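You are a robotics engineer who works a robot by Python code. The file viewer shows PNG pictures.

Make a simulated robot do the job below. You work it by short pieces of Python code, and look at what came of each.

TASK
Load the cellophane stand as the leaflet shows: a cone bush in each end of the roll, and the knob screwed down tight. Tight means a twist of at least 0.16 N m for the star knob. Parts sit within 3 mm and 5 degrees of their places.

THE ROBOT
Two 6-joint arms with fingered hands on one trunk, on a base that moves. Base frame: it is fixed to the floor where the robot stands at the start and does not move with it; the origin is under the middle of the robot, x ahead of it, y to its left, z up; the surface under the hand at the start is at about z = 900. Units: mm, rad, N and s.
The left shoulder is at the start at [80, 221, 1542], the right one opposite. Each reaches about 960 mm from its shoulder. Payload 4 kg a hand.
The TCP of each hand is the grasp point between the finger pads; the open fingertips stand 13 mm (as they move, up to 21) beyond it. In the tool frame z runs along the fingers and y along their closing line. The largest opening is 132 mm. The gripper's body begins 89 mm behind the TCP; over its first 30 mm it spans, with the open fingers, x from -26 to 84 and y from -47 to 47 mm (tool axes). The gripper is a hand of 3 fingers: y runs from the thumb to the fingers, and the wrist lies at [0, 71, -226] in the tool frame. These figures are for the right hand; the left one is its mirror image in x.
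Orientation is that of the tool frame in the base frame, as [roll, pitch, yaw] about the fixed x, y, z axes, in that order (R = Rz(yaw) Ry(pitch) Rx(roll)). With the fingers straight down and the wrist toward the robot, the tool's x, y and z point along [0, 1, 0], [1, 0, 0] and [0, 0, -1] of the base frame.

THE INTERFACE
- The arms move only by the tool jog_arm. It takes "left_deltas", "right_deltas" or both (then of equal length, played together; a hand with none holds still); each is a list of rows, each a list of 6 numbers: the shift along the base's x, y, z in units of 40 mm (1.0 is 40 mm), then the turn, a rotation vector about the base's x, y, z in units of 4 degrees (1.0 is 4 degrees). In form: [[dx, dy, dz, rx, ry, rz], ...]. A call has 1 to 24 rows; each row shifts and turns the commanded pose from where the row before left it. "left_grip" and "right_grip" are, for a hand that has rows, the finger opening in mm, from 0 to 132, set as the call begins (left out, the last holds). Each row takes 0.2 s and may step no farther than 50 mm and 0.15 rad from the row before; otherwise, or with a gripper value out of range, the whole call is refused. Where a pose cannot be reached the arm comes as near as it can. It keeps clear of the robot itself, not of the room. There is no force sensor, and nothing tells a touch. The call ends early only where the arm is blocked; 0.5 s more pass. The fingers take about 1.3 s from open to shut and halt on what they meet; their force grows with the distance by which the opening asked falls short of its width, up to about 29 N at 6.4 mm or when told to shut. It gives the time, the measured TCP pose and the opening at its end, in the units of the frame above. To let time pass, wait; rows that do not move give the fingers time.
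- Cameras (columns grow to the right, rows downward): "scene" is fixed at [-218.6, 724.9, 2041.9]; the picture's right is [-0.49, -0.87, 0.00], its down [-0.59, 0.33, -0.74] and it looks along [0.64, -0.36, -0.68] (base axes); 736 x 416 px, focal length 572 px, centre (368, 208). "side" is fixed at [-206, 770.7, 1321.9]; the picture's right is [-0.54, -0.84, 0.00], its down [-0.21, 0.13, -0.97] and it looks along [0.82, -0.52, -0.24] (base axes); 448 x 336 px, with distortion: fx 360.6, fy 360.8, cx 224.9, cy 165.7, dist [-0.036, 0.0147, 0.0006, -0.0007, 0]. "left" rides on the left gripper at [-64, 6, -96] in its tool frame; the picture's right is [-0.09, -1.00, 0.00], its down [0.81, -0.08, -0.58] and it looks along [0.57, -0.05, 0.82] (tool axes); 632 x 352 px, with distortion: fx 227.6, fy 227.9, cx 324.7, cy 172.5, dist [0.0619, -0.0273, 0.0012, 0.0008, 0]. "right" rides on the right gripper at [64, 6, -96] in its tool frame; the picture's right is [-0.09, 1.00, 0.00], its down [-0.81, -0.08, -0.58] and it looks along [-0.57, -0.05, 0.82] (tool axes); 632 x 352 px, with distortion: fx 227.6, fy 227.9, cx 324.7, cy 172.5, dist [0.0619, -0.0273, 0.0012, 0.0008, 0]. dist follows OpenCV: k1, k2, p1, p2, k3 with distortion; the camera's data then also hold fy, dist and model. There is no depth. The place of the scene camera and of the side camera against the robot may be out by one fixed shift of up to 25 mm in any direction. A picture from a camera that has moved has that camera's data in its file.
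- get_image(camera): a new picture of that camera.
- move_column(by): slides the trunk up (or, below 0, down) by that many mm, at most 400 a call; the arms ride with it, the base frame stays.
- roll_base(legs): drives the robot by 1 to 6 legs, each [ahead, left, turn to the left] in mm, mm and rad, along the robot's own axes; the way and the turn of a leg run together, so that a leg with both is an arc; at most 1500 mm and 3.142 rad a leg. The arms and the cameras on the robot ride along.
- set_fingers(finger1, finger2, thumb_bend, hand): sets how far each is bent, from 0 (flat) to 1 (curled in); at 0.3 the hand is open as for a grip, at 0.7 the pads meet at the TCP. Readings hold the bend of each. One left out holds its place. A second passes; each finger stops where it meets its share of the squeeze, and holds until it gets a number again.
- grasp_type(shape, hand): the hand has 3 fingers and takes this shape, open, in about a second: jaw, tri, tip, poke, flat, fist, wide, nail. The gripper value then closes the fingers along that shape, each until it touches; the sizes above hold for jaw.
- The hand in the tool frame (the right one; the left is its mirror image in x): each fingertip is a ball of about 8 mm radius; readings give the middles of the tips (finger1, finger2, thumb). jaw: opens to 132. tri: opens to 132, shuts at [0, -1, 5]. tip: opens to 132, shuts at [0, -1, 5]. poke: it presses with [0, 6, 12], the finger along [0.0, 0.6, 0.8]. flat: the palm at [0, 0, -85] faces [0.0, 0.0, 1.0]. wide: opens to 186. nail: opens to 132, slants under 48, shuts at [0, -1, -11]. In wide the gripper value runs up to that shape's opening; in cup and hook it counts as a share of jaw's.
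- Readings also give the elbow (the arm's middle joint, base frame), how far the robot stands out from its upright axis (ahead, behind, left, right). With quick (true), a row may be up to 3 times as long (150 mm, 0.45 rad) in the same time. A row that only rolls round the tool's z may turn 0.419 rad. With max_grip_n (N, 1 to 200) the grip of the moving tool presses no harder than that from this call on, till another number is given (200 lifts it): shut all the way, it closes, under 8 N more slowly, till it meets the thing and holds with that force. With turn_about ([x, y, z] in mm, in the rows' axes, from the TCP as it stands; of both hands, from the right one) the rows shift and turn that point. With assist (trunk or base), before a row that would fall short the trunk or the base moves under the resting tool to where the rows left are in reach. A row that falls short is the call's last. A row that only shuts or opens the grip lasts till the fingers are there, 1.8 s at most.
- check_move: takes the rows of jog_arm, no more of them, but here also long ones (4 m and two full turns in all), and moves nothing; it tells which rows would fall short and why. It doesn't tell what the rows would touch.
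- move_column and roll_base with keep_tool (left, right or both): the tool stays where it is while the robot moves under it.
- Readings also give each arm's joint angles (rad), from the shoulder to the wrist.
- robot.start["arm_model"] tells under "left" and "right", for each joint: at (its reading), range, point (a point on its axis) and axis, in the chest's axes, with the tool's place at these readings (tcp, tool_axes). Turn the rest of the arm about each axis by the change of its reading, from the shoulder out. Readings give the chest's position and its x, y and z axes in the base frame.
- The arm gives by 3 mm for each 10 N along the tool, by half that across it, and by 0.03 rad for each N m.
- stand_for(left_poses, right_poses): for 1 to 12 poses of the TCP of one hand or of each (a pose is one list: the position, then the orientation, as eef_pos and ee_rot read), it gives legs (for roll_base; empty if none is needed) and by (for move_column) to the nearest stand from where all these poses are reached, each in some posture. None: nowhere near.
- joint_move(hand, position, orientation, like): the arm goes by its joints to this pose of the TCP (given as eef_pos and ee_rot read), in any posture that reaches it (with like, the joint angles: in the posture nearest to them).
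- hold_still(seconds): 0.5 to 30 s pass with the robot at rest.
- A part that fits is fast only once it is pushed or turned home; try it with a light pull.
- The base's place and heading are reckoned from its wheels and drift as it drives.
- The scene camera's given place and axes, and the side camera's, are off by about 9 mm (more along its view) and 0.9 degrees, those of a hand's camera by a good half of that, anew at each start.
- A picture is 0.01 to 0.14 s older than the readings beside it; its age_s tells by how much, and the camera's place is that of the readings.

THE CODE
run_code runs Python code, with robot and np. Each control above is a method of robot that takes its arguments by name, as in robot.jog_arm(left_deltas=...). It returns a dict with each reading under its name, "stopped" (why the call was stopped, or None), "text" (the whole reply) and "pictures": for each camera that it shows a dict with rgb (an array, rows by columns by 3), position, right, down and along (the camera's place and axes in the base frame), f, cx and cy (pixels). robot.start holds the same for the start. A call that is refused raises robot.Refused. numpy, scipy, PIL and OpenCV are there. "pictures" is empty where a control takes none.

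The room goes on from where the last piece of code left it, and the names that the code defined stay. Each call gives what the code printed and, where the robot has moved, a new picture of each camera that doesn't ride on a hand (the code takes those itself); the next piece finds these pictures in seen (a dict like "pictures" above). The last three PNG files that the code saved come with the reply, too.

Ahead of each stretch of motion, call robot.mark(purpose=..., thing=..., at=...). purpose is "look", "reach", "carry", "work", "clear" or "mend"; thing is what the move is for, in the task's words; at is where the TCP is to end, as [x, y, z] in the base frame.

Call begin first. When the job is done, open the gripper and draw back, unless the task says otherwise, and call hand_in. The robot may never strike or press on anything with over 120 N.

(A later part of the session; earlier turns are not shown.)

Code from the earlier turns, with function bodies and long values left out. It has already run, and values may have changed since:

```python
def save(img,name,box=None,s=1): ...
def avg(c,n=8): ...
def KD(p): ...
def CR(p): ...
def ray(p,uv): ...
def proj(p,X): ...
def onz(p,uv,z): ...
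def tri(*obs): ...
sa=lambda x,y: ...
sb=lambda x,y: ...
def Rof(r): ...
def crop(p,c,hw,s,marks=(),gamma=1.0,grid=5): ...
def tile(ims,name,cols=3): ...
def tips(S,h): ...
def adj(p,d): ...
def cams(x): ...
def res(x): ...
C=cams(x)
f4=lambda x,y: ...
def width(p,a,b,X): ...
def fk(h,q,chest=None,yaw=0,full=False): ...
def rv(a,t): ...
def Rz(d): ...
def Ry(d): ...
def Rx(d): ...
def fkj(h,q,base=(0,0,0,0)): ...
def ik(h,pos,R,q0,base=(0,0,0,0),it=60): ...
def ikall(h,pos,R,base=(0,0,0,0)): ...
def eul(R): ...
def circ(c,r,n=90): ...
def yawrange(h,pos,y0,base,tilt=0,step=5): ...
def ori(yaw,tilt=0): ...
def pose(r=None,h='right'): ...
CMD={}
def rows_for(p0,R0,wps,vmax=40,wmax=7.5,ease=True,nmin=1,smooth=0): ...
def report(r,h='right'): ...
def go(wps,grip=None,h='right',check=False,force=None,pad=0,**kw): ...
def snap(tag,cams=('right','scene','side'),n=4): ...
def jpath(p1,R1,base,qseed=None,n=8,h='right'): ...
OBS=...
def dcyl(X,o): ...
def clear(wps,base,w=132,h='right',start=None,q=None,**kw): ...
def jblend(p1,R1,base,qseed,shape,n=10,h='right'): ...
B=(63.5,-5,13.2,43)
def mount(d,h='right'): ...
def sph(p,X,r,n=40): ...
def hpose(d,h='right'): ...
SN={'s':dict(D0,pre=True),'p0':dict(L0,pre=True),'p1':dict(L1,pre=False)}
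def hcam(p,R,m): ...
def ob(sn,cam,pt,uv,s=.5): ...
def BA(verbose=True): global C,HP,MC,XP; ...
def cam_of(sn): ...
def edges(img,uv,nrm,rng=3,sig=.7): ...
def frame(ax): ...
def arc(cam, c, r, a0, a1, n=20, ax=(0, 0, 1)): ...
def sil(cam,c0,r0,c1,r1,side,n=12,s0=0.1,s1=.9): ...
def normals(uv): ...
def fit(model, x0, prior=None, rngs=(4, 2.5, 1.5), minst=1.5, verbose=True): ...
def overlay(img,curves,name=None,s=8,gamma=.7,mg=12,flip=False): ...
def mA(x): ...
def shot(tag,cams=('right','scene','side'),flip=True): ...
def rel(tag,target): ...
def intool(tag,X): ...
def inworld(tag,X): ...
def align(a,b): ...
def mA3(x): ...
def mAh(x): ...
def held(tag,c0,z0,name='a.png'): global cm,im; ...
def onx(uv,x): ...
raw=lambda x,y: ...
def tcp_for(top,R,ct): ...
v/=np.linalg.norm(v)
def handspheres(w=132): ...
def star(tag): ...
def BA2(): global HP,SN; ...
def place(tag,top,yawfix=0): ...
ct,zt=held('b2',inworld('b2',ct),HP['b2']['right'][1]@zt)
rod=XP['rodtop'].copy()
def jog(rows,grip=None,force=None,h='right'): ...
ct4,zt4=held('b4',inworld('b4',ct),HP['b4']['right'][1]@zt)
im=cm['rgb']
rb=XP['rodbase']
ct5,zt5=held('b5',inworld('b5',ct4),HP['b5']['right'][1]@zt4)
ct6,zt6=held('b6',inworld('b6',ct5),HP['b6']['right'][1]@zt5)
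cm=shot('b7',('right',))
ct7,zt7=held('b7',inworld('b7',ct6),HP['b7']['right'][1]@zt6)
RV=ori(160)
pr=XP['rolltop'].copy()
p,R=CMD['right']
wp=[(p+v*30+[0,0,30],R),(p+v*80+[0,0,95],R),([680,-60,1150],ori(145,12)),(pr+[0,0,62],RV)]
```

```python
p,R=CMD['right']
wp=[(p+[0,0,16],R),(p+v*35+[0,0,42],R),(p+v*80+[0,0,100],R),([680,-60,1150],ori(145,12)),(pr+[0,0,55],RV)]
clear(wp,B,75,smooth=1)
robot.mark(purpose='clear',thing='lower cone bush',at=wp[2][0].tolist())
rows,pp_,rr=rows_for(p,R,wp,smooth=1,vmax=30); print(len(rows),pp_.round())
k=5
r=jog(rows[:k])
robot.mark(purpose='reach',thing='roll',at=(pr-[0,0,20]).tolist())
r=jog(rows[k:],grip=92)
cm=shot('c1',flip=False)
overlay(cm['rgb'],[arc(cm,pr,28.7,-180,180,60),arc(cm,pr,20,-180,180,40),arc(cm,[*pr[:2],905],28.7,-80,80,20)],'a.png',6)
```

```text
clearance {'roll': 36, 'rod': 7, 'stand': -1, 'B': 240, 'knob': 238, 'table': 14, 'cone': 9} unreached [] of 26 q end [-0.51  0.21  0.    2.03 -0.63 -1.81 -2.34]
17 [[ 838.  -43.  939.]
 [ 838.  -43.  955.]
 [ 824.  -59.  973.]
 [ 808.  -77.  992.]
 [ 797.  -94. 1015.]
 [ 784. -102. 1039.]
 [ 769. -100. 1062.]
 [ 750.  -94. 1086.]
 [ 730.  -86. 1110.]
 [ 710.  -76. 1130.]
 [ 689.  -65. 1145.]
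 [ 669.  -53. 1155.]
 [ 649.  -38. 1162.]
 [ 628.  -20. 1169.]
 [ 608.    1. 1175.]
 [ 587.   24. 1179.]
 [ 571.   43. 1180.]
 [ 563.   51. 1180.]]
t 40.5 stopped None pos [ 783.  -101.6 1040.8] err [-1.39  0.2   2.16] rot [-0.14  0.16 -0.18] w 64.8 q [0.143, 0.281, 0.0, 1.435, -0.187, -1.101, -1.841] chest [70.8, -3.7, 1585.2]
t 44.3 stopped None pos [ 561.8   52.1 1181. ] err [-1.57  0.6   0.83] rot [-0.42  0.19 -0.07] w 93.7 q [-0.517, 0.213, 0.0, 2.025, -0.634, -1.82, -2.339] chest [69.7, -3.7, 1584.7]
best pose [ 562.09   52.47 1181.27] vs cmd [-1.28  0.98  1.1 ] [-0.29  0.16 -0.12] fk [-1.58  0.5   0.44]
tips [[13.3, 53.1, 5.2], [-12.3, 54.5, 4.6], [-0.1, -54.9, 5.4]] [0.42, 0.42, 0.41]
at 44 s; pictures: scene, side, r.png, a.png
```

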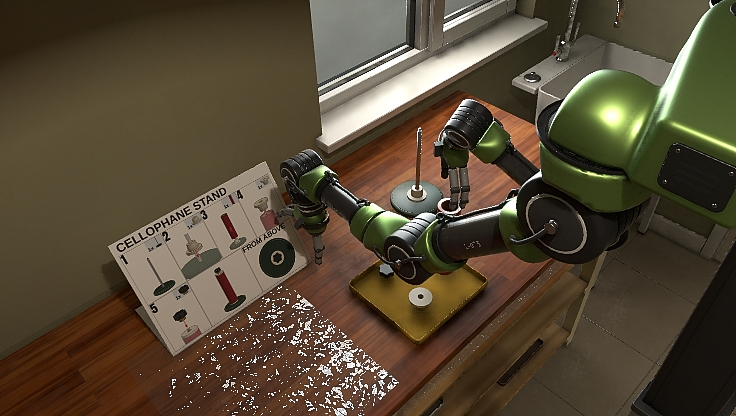

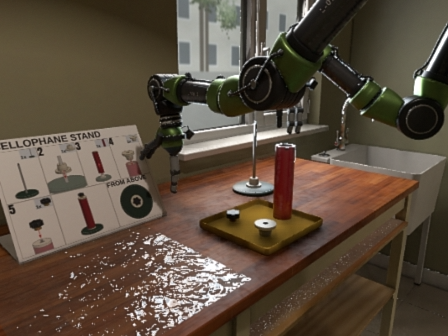

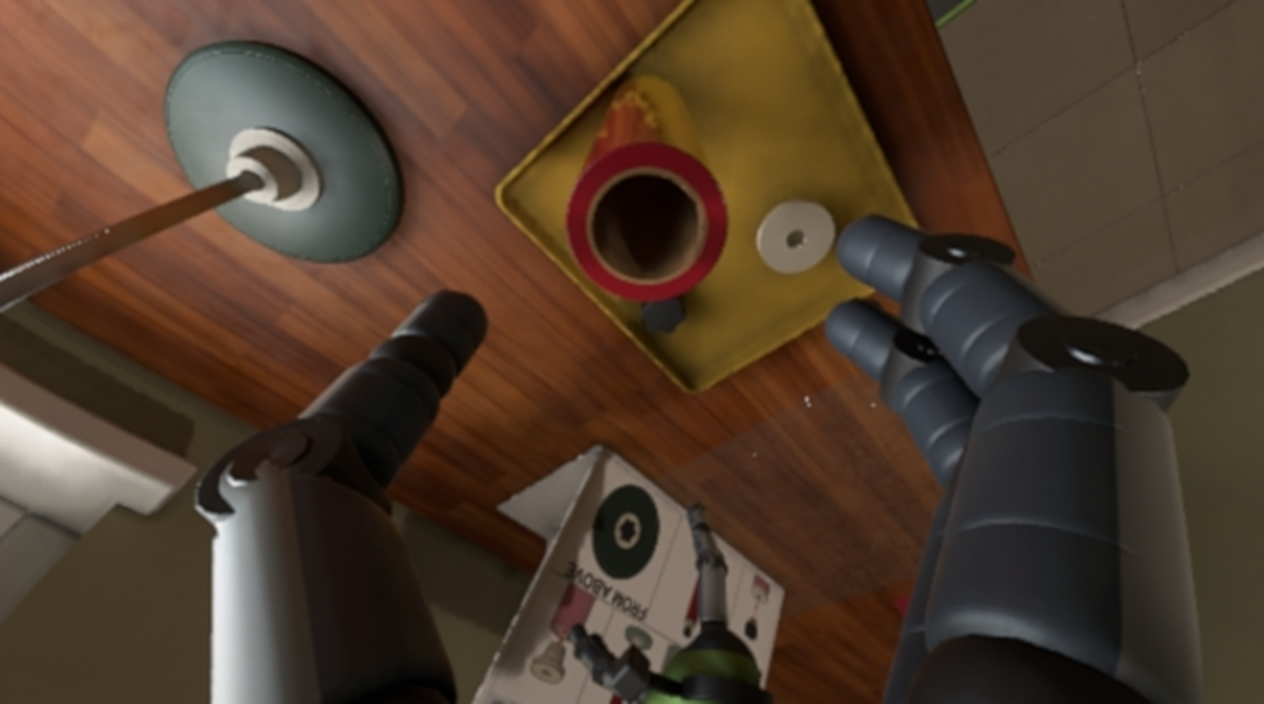

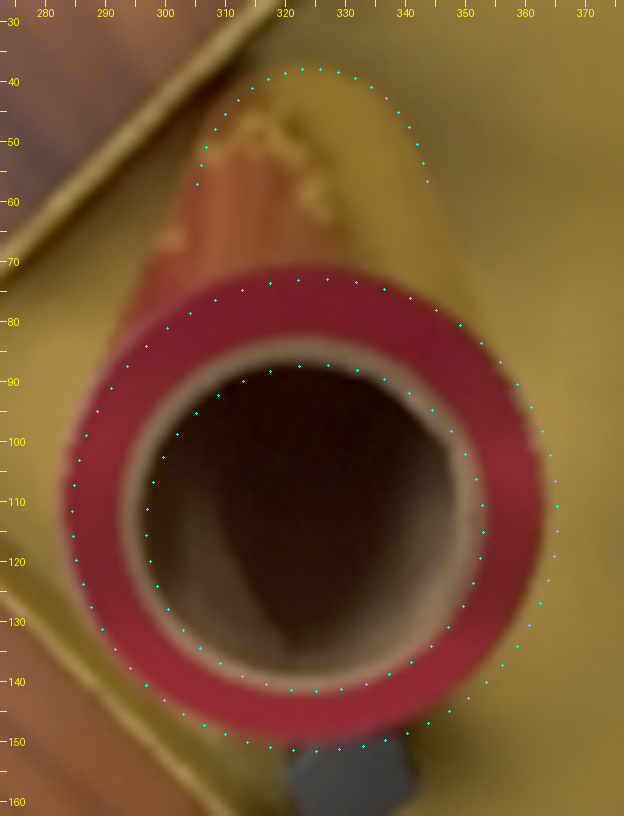

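```python
im=cm['rgb']
def mR(x):
    c=np.array([x[0],x[1],pr[2]]); return [(im,arc(cm,c,x[2],-180,180,60)),(im,arc(cm,c,x[3],-180,180,50)),(im,arc(cm,c,x[4],-100,100,30))]
xr=fit(mR,[564,50,28.7,21,18.6],rngs=(2,1.5,1.2)); rt=proj(cm,[xr[0],xr[1],pr[2]])[0]
cb=XP['bushB top']
def mB(x): return [(im,arc(cm,[x[0],x[1],cb[2]],x[2],-180,180,50))]
xb=fit(mB,[cb[0],cb[1],29.2]); bt=proj(cm,[xb[0],xb[1],cb[2]])[0]
ob('c1','right','rolltop',rt,.3); ob('c1','right','bushB top',bt,.3); ob('c1','right','lf_star',star('c1'),.4)
BA2(); cm=cam_of('c1'); pr=XP['rolltop'].copy()
xr=fit(mR,[pr[0],pr[1],28.7,21,18.6],rngs=(2,1.5,1.2))
a=[c for i,c in mR(xr)]; overlay(im,a+[arc(cm,[xr[0],xr[1],904.5],xr[2],-80,80,20)],'a.png',6)
rb=XP['rodbase']
overlay(im,[arc(cm,rb+[0,0,8],29.2,-110,110,30),arc(cm,rb+[0,0,32],15.75,-180,180,30),sil(cm,rb+[0,0,40],6,rb+[0,0,200],6,1),sil(cm,rb+[0,0,40],6,rb+[0,0,200],6,-1)],'b.png',6)
```

```text
fit [564.13  49.69  28.51  21.54  19.11] +- [0.05 0.05 0.06 0.04 0.08]
  per curve [(-0.06, 58), (-0.01, 50), (-0.09, 26)]
fit [493.38 169.97  29.78] +- [0.18 0.21 0.14]
  per curve [(-0.1, 50)]
cost 21.721172239188583 mount [-2.16 -2.59 -3.9  -0.06 -0.42 -0.23] +- [0.6  0.66 0.77 0.14 0.12 0.13] drift [-0.73  0.96  0.04]
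A [480.58  77.16 936.48] +- [0.9  0.66 0.73]
bushB top [492.95 171.68 935.98] +- [0.97 0.89 1.16]
knobtop [617.24 194.43 930.86] +- [1.24 0.88 1.05]
lf_bl [661.03 749.21 903.71] +- [2.61 1.47 1.91]
lf_br [763.94 341.85 903.84] +- [2.15 1.26 1.75]
lf_star [771.52 431.89 961.01] +- [1.36 0.98 1.17]
lf_tr [ 903.91  378.72 1165.53] +- [2.39 1.33 1.55]
rodbase [826.57 -36.74 916.66] +- [0.87 0.88 1.21]
rodtop [ 826.62  -36.66 1160.6 ] +- [0.85 0.87 0.79]
rolltop [ 564.16   50.54 1124.53] +- [0.8  0.76 1.06]
tray left [632.24 297.32 917.24] +- [5.93 3.46 5.32]
tray near [398.39 240.56 920.43] +- [4.23 3.53 4.76]
tray right [460.3  -12.55 918.29] +- [4.82 5.16 5.33]
fit [564.15  50.53  28.65  21.64  19.21] +- [0.05 0.05 0.06 0.04 0.08]
  per curve [(-0.07, 58), (-0.01, 50), (-0.09, 26)]
at 44 s; pictures: a.png, b.png
```

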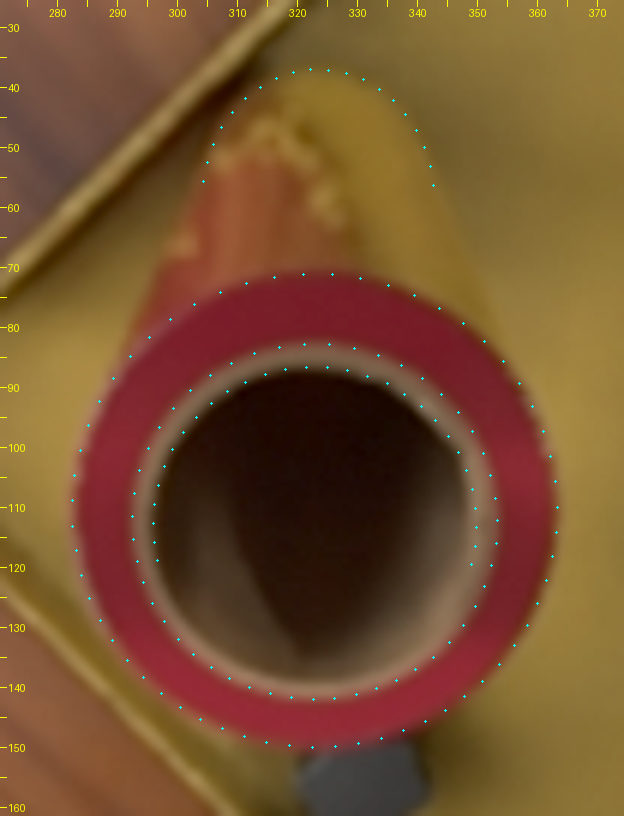

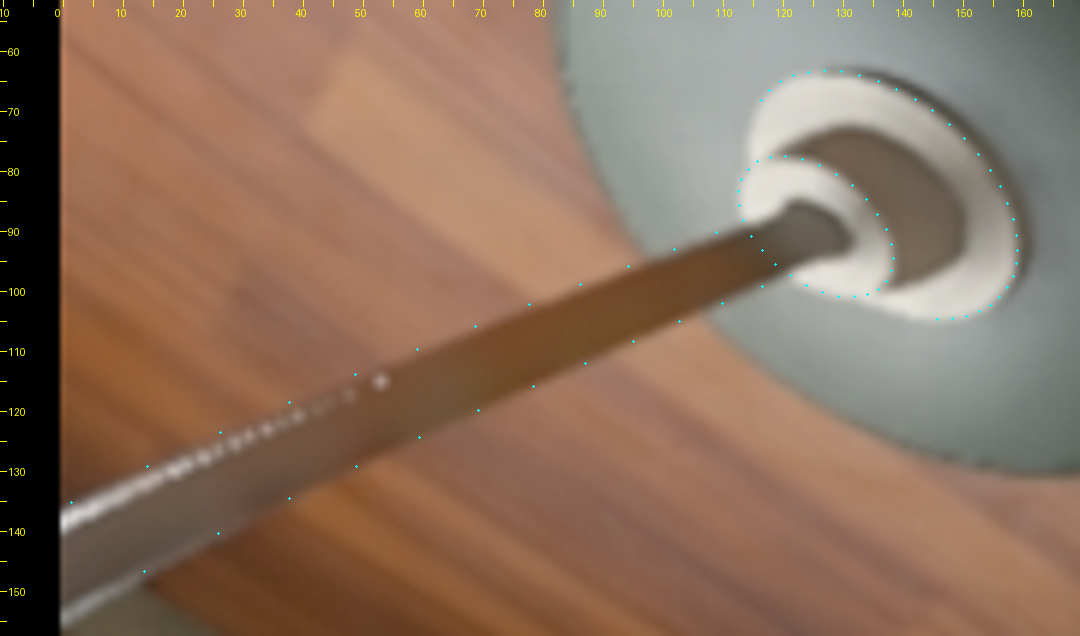

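```python
Rm=HP['c1']['right'][1]; Q=align(Rm[:,2],[0,0,-1]); RVc=Q@CMD['right'][1]
g=rel('c1',np.array([xr[0],xr[1],pr[2]-20])-RV@[0,0.4,0]); print(g)
r=go([(g,RVc)],vmax=18,grip=80)
cm=shot('c2',flip=False); im=cm['rgb']
def mRt(x):
    c=x[:3]; z=np.array([x[3],x[4],1.]); z/=np.linalg.norm(z)
    return [(im,arc(cm,c,28.65,-60,60,30,z)),(im,arc(cm,c,28.65,140,220,20,z)),(im,arc(cm,c,21.64,-180,180,60,z))]
xt=fit(mRt,[xr[0],xr[1],pr[2],0,0],prior=[3,3,3,.002,.002]); print(intool('c2',xt[:3]))
overlay(im,[c for i,c in mRt(xt)]+[arc(cm,[xt[0],xt[1],904.5],28.65,-80,80,20)],'a.png',6)
```

```text
[ 565.92   48.95 1103.29]
t 46.0 stopped None pos [ 565.7   50.1 1102.8] err [-0.22  1.15 -0.49] rot [-0.28  0.32 -0.01] w 79.4 q [-0.504, 0.122, 0.0, 1.895, -0.606, -1.63, -2.213] chest [69.5, -3.7, 1584.7]
best pose [ 566.16   50.95 1103.07] vs cmd [ 0.24  2.   -0.23] [-0.18  0.3  -0.11] fk [-0.19  0.17 -0.23]
tips [[12.3, 48.1, 5.3], [-12.8, 47.4, 4.8], [0.4, -48.8, 4.0]] [0.46, 0.46, 0.46]
fit [ 565.13   51.68 1122.94   -0.02   -0.  ] +- [0.05 0.08 0.12 0.   0.  ]
  per curve [(-0.33, 27), (-0.18, 20), (0.07, 60)]
[ -0.35   1.27 -19.88]
at 46 s; pictures: scene, side, r.png, a.png
```

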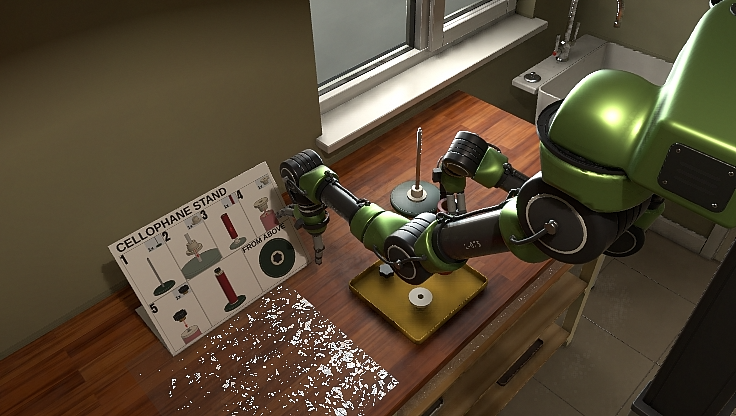

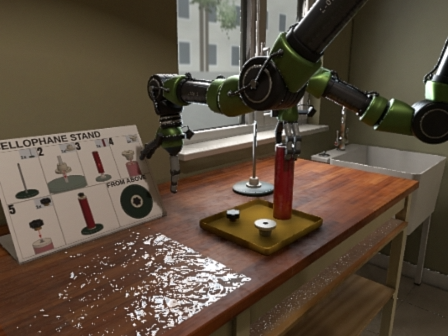

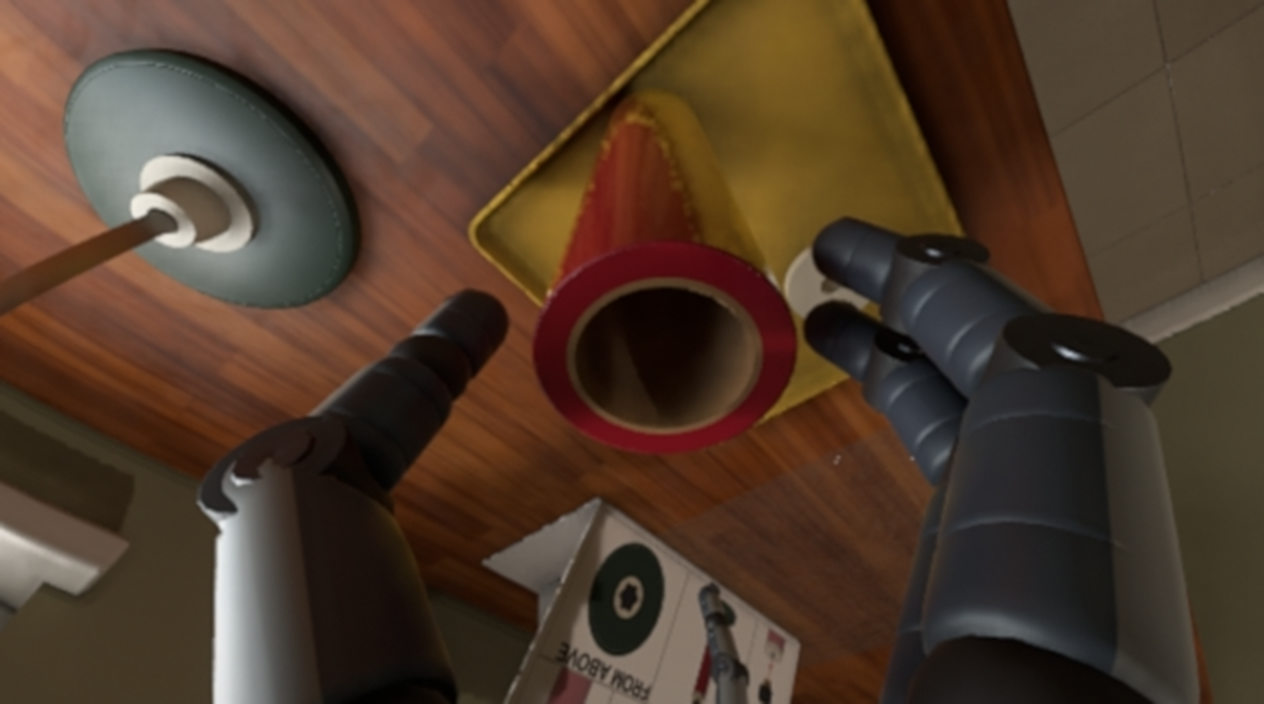

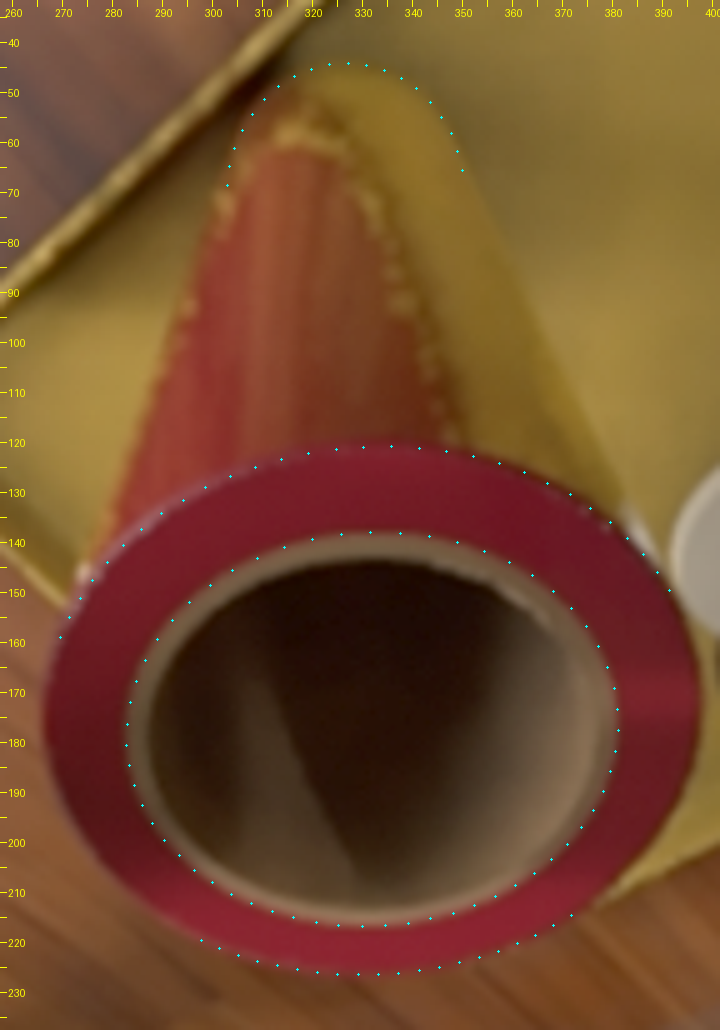

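```python
dv=RV@np.array([-.35,.85,0])
r=jog([np.r_[dv/40,0,0,0]]+[[0]*6]*4,grip=0,force=22)
cm=shot('c3',flip=False); im=cm['rgb']
def mRt(x):
    c=x[:3]; z=np.array([x[3],x[4],1.]); z/=np.linalg.norm(z); b=c-220*z
    return [(im,arc(cm,c,28.65,-55,55,30,z)),(im,arc(cm,c,28.65,145,215,20,z)),(im,arc(cm,c,21.64,-180,180,60,z)),
            (im,arc(cm,b,28.65,-80,80,30,z)),(im,sil(cm,b,28.65,c,28.65,1,25,.05,.72)),(im,sil(cm,b,28.65,c,28.65,-1,25,.05,.72))]
def heldR(tag,c0,z0,name='a.png'):
    global cm,im
    cm=cam_of(tag); im=cm['rgb']
    xh=fit(mRt,np.r_[c0,z0[0]/z0[2],z0[1]/z0[2]],prior=[3,3,3,.1,.1],rngs=(5,3,1.5)); z=np.array([xh[3],xh[4],1.]); z/=np.linalg.norm(z)
    p,R=HP[tag]['right']
    print('tilt',np.degrees(xh[3:]),'top in tool',intool(tag,xh[:3]),'bottom in tool',intool(tag,xh[:3]-220*z),'bottom',xh[:3]-220*z)
    overlay(im,[c for i,c in mRt(xh)],name,6,mg=25); return intool(tag,xh[:3]),R.T@z
ct,zt=heldR('c3',xt[:3],[0,0,1])
```

```text
t 48.3 stopped None pos [ 564.6   50.7 1102.7] err [-0.64  1.13 -0.59] rot [-0.24  0.43 -0.01] w 51.0 q [-0.508, 0.12, 0.0, 1.894, -0.604, -1.632, -2.21] chest [69.7, -3.8, 1584.7]
best pose [ 564.94   51.2  1103.1 ] vs cmd [-0.3   1.63 -0.19] [-0.19  0.35 -0.06] fk [-1.84  0.69 -1.66]
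tips [[12.0, 34.4, 4.6], [-12.0, 32.7, 4.5], [-0.2, -33.2, 3.2]] [0.55, 0.55, 0.54]
fit [ 563.68   51.01 1124.55   -0.01    0.  ] +- [0.04 0.06 0.08 0.   0.  ]
  per curve [(-0.4, 23), (-0.16, 20), (0.02, 60), (-0.15, 29), (0.19, 25), (0.49, 23)]
tilt [-0.33  0.02] top in tool [  0.61   1.2  -21.44] bottom in tool [  0.31  -0.81 198.55] bottom [564.96  50.94 904.55]
at 48 s; pictures: scene, side, r.png, a.png
```

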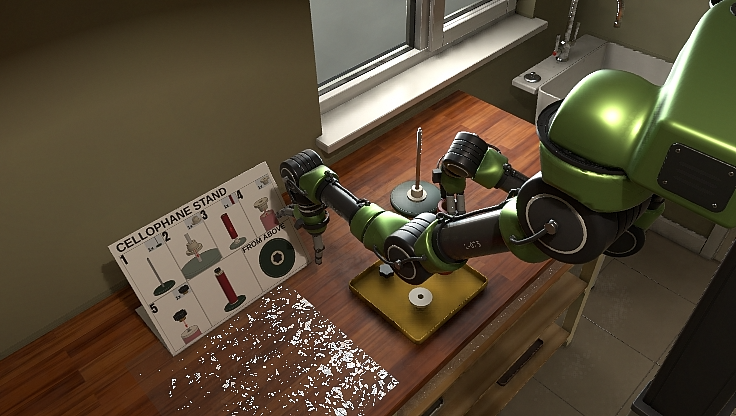

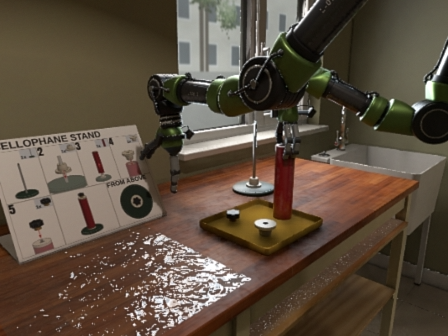

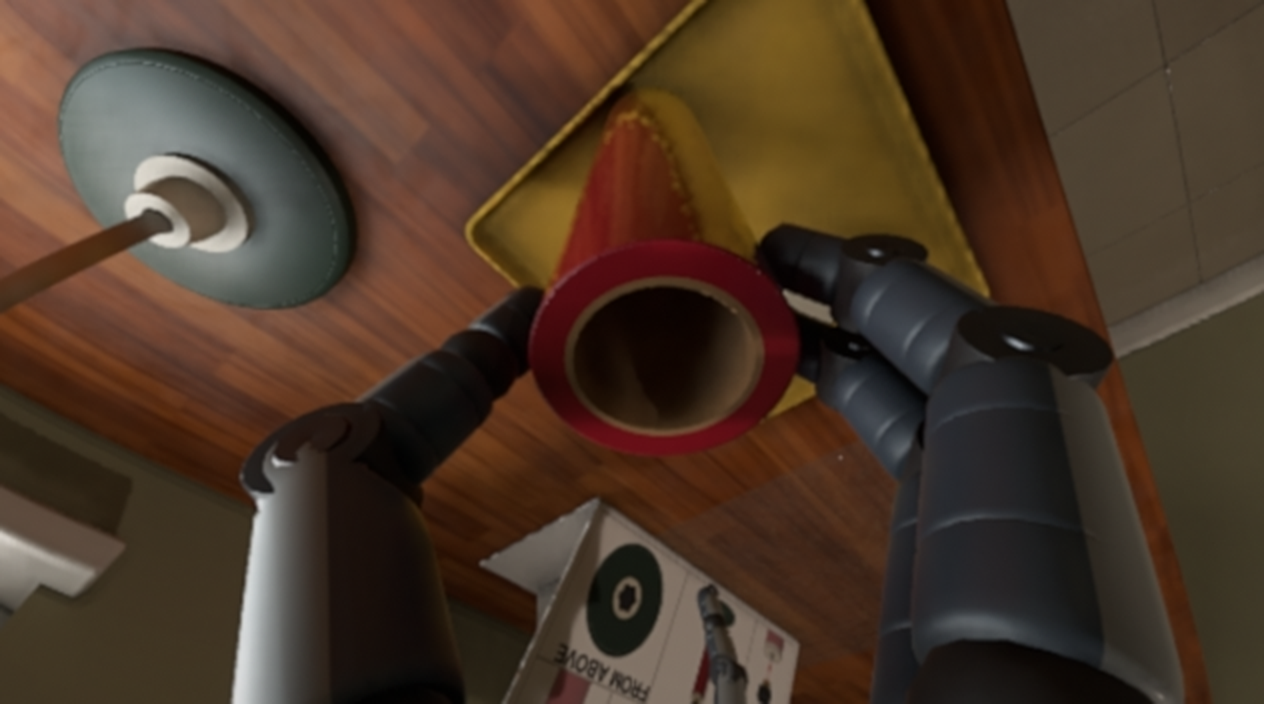

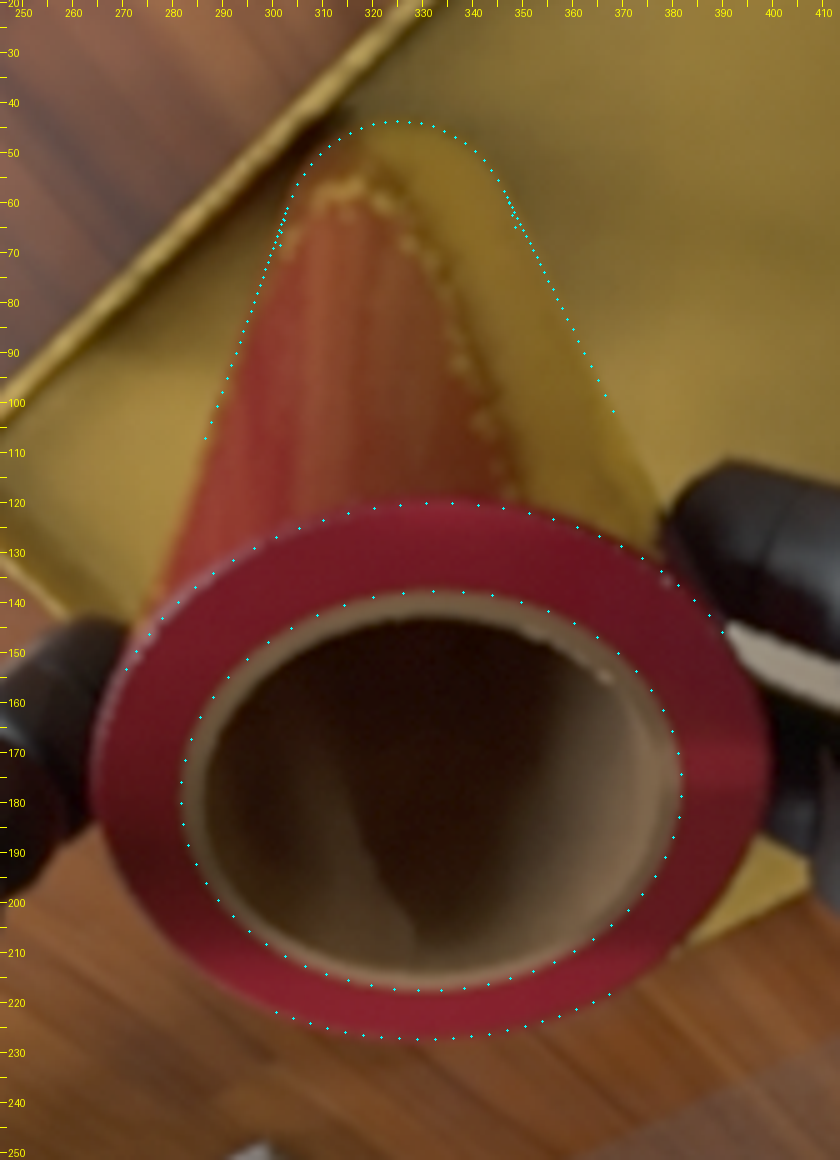

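```python
OBS.pop('roll'); EXTRA=[[0,0,z,29] for z in np.linspace(0,170,8)]
p,R=CMD['right']; tgt=rel('c3',rod+[0,0,25+220]-RV@ct); print(tgt)
robot.mark(purpose='carry',thing='roll',at=(tgt-[0,0,260]).tolist())
wp=[(p+[0,0,45],R),([610,36,1235],R),([680,13,1335],R),([755,-13,1382],R),(tgt,R)]
clear(wp,B,57,smooth=1); go(wp,check=True,smooth=1)
r=go(wp[:3],smooth=1,vmax=26)
cm=shot('c4',flip=False)
ct4,zt4=heldR('c4',inworld('c4',ct),HP['c4']['right'][1]@zt)
```

```text
[ 828.22  -38.14 1384.29]
clearance {'rod': 24, 'stand': 169, 'B': 83, 'knob': 103, 'table': 3, 'cone': 212} unreached [] of 25 q end [-0.09  0.95  0.    1.41 -0.41 -1.75 -2.68]
13 rows every row is in reach
right fingertips at the last pose, as now bent (base frame): [[791.0, -37.0, 1379.0], [800.0, -15.0, 1379.0], [858.0, -49.0, 1381.0]]
t 51.3 stopped None pos [ 679.4   13.7 1336.3] err [-0.6  0.7  1.3] rot [-0.28  0.32 -0.01] w 50.7 q [-0.291, 0.628, 0.0, 1.909, -0.564, -1.976, -2.646] chest [70.7, -2.2, 1584.2]
best pose [ 679.46   14.3  1336.39] vs cmd [-0.54  1.3   1.39] [-0.24  0.28 -0.08] fk [-3.99  0.11  0.97]
tips [[12.0, 34.4, 4.6], [-12.0, 32.7, 4.5], [-0.2, -33.2, 3.2]] [0.54, 0.55, 0.54]
fit [ 677.82   14.08 1357.57   -0.02    0.  ] +- [0.05 0.05 0.08 0.   0.  ]
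  per curve [(0.02, 24), (-0.27, 19), (0.06, 58), (-0.04, 24), (0.04, 18), (0.06, 3)]
tilt [-1.04  0.2 ] top in tool [  0.78   1.5  -21.17] bottom in tool [  0.09  -2.96 198.78] bottom [ 681.8    13.32 1137.6 ]
at 51 s; pictures: scene, side, r.png, a.png
```

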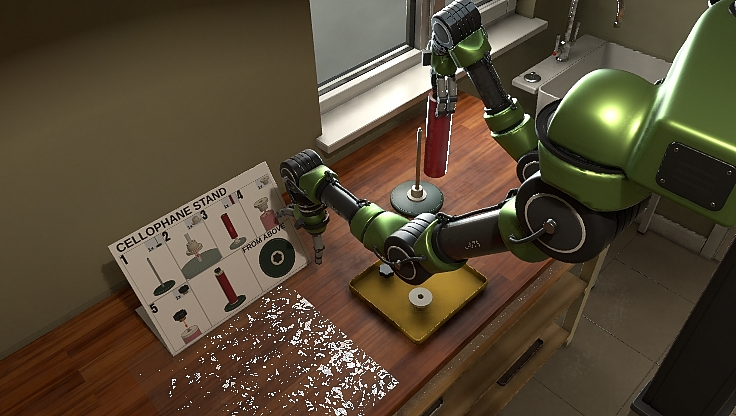

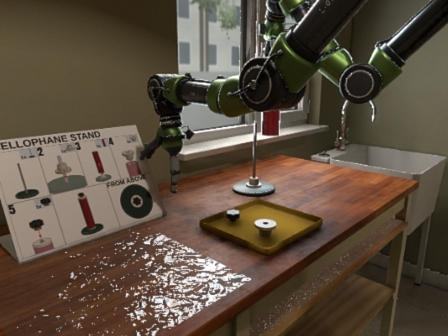

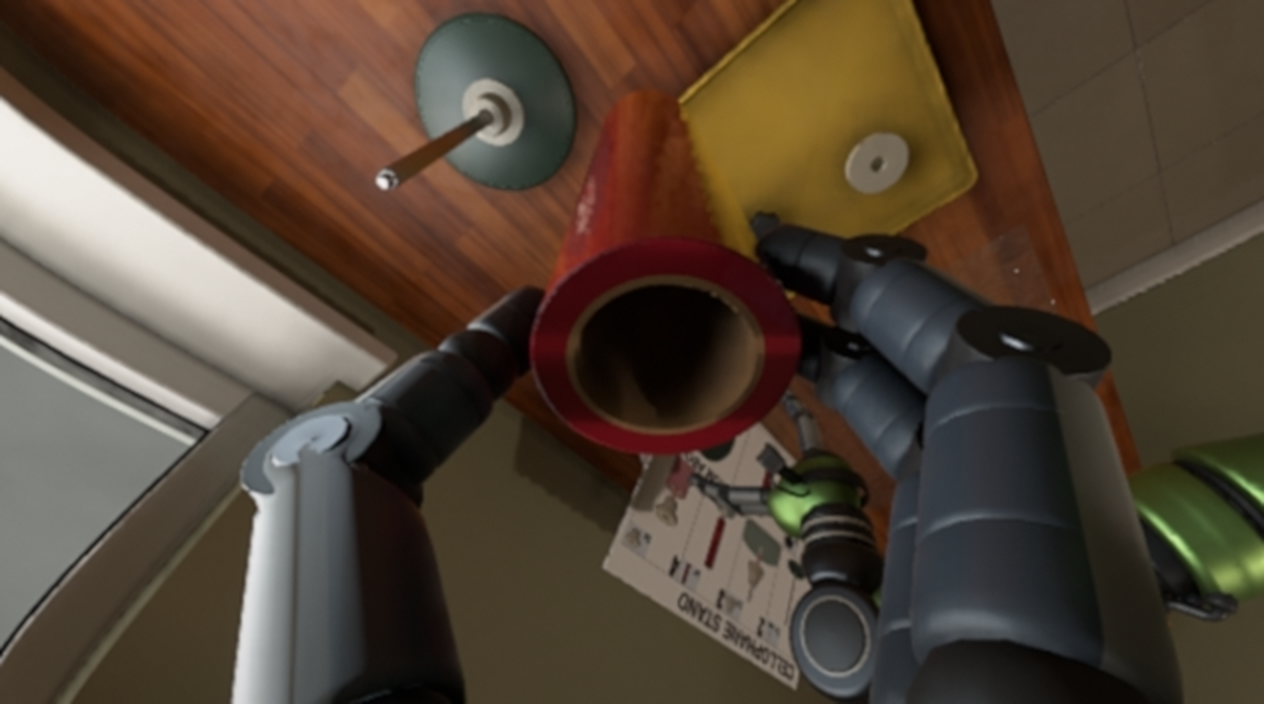

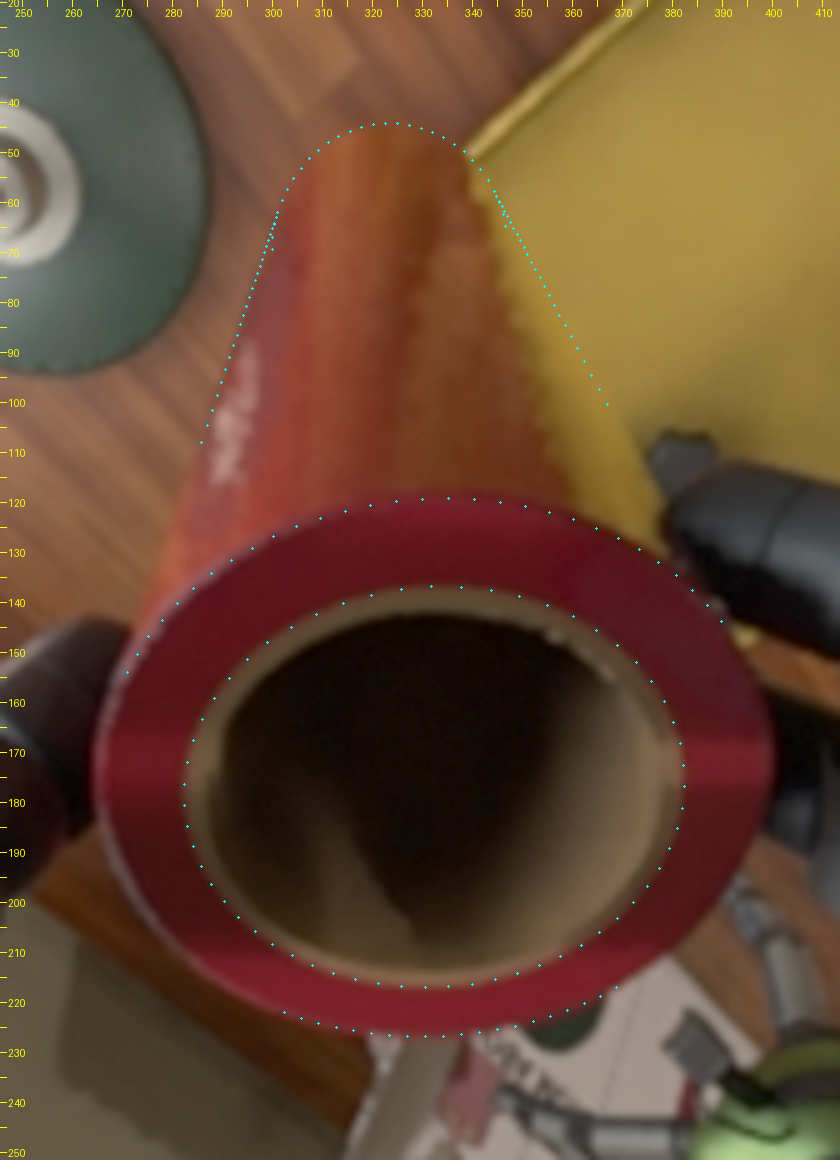

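```python
ct,zt=ct4,zt4
print('rod tip predicted',proj(cm,rod),'seen about',(386/2-.5,180/2-.5))
p2,R2=place('c4',rod+[0,0,22+220]); print(p2)
wp=[([750,-11,1376],R2),(p2,R2)]
go(wp,check=True,smooth=1)
r=go(wp,smooth=1,vmax=26)
cm=shot('c5',flip=False)
ct,zt=heldR('c5',inworld('c5',ct),HP['c5']['right'][1]@zt)
bb=inworld('c5',ct-220*zt); tt=inworld('c5',ct); print(bb-rod)
ims=[]
for c in ['scene','side']:
    cc=dict(C[c],rgb=SN['c5'][c]['rgb'])
    ims.append(crop(cc,proj(cc,rod)[0]+[0,-10],(24,30),14,[arc(cc,bb,28.65,-90,90,20),sil(cc,bb,28.65,tt,28.65,1,20),sil(cc,bb,28.65,tt,28.65,-1,20),proj(cc,[rod,rod-[0,0,40]])],.8))
tile(ims,'b.png',2)
```

```text
rod tip predicted [[192.44  90.24]] seen about (192.5, 89.5)
[ 828.38  -37.67 1379.95]
6 rows every row is in reach
right fingertips at the last pose, as now bent (base frame): [[792.0, -37.0, 1375.0], [801.0, -15.0, 1375.0], [859.0, -49.0, 1376.0]]
t 53.7 stopped None pos [ 829.7  -37.5 1379. ] err [ 1.32  0.17 -0.95] rot [-0.13 -0.1  -0.12] w 50.6 q [-0.086, 0.941, 0.0, 1.41, -0.41, -1.759, -2.674] chest [71.9, -2.3, 1585.0]
best pose [ 830.11  -36.36 1379.26] vs cmd [ 1.73  1.31 -0.69] [-0.13 -0.16 -0.18] fk [-2.02 -0.5   0.05]
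tips [[12.0, 34.4, 4.6], [-12.0, 32.7, 4.5], [-0.2, -33.2, 3.2]] [0.54, 0.55, 0.54]
fit [ 828.69  -36.94 1400.38   -0.01   -0.  ] +- [0.05 0.06 0.08 0.   0.  ]
  per curve [(-0.58, 22), (-0.06, 20), (0.28, 55), (0.05, 27), (-0.02, 25), (0.04, 25)]
tilt [-0.37 -0.24] top in tool [  1.01   1.42 -21.11] bottom in tool [ -0.04  -2.62 198.85] bottom [ 830.12  -36.02 1180.39]
[ 3.53  0.64 19.84]
at 54 s; pictures: scene, side, r.png, a.png, b.png
```

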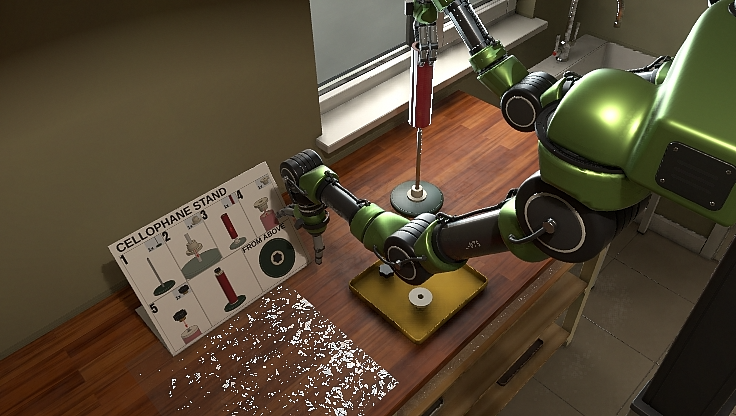

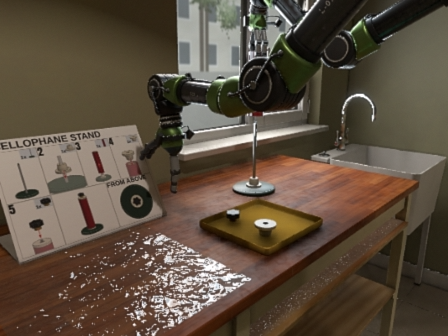

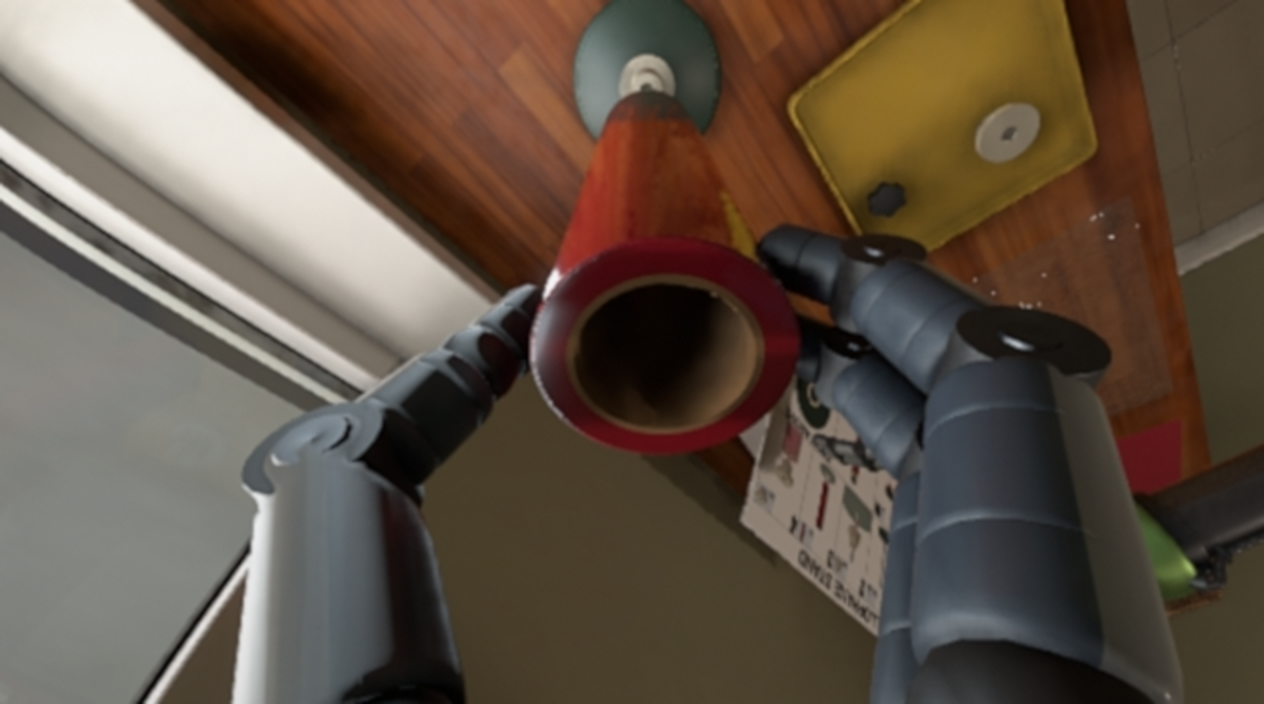

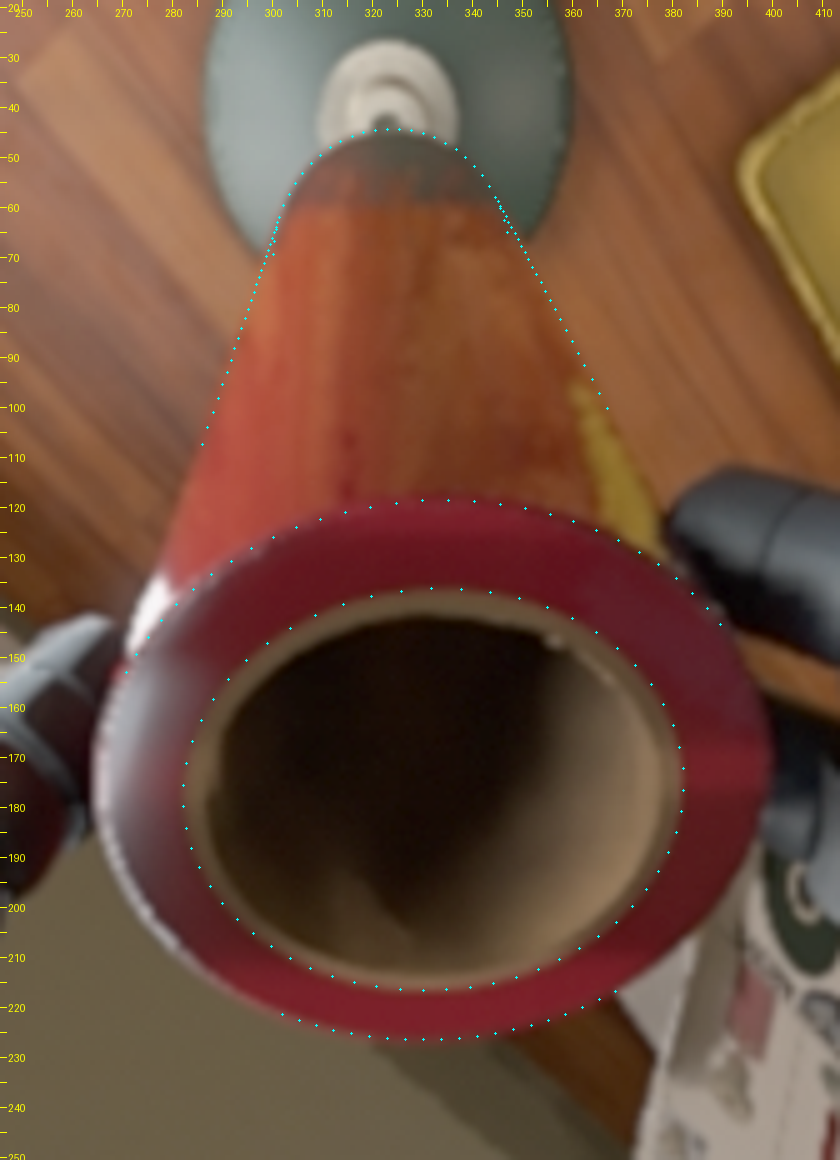

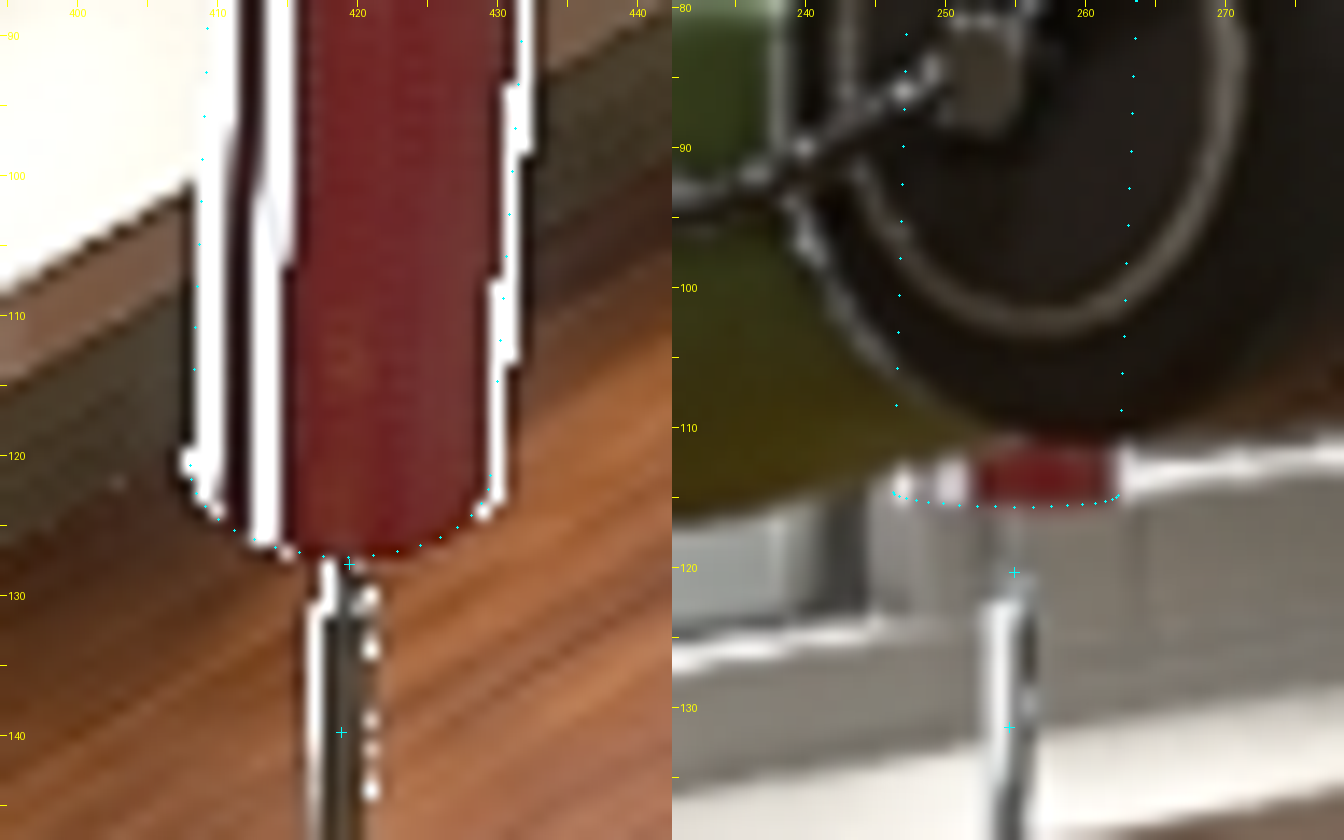

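```python
p,R=CMD['right']
r=go([(p+[-2,-.3,-25],R),(p+[-2,-.3,-211],R)],vmax=22)
cm=shot('c6',flip=False)
ct,zt=heldR('c6',inworld('c6',ct),HP['c6']['right'][1]@zt)
bb=inworld('c6',ct-220*zt); tt=inworld('c6',ct); print(bb-rod)
def mF(x): return [(im,arc(cm,[x[0],x[1],924.6],29.2,-50,50,30))]
xf=fit(mF,rod[:2],rngs=(3,2,1.5)); print('roll bottom - bush',bb[:2]-xf)
overlay(im,[mF(xf)[0][1],arc(cm,bb,28.65,-80,80,30),arc(cm,[*xf,915],80,-120,120,60)],'a.png',8)
ims=[]
for c in ['scene','side']:
    cc=dict(C[c],rgb=SN['c6'][c]['rgb'])
    ims.append(crop(cc,proj(cc,[*rod[:2],960])[0],(24,30),14,[arc(cc,bb,28.65,-90,90,20),sil(cc,bb,28.65,tt,28.65,1,20),sil(cc,bb,28.65,tt,28.65,-1,20),arc(cc,[*rod[:2],924.6],29.2,-120,120,30)],.8))
tile(ims,'b.png',2)
```

```text
t 56.6 stopped None pos [ 825.7  -36.9 1168.8] err [-0.68  1.07 -0.15] rot [-0.13 -0.1  -0.12] w 50.6 q [-0.087, 0.661, 0.0, 1.274, -0.412, -1.379, -2.51] chest [71.7, -2.4, 1585.1]
best pose [ 826.29  -36.38 1169.59] vs cmd [-0.09  1.59  0.64] [-0.17 -0.16 -0.14] fk [-2.42 -0.73  1.2 ]
tips [[12.0, 34.4, 4.6], [-12.0, 32.7, 4.5], [-0.2, -33.2, 3.2]] [0.54, 0.55, 0.54]
fit [ 825.01  -36.76 1190.56   -0.     -0.  ] +- [0.04 0.06 0.08 0.   0.  ]
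  per curve [(0.28, 22), (-0.38, 20), (0.11, 60), (0.16, 28), (-0.25, 25), (0.3, 22)]
tilt [-0.26 -0.  ] top in tool [  0.78   1.36 -20.96] bottom in tool [  0.59  -2.55 199.01] bottom [826.03 -36.74 970.56]
[  -0.56   -0.08 -189.98]
fit [827.14 -36.35] +- [0.2  0.12]
  per curve [(0.02, 30)]
roll bottom - bush [-1.11 -0.39]
at 57 s; pictures: scene, side, r.png, a.png, b.png
```

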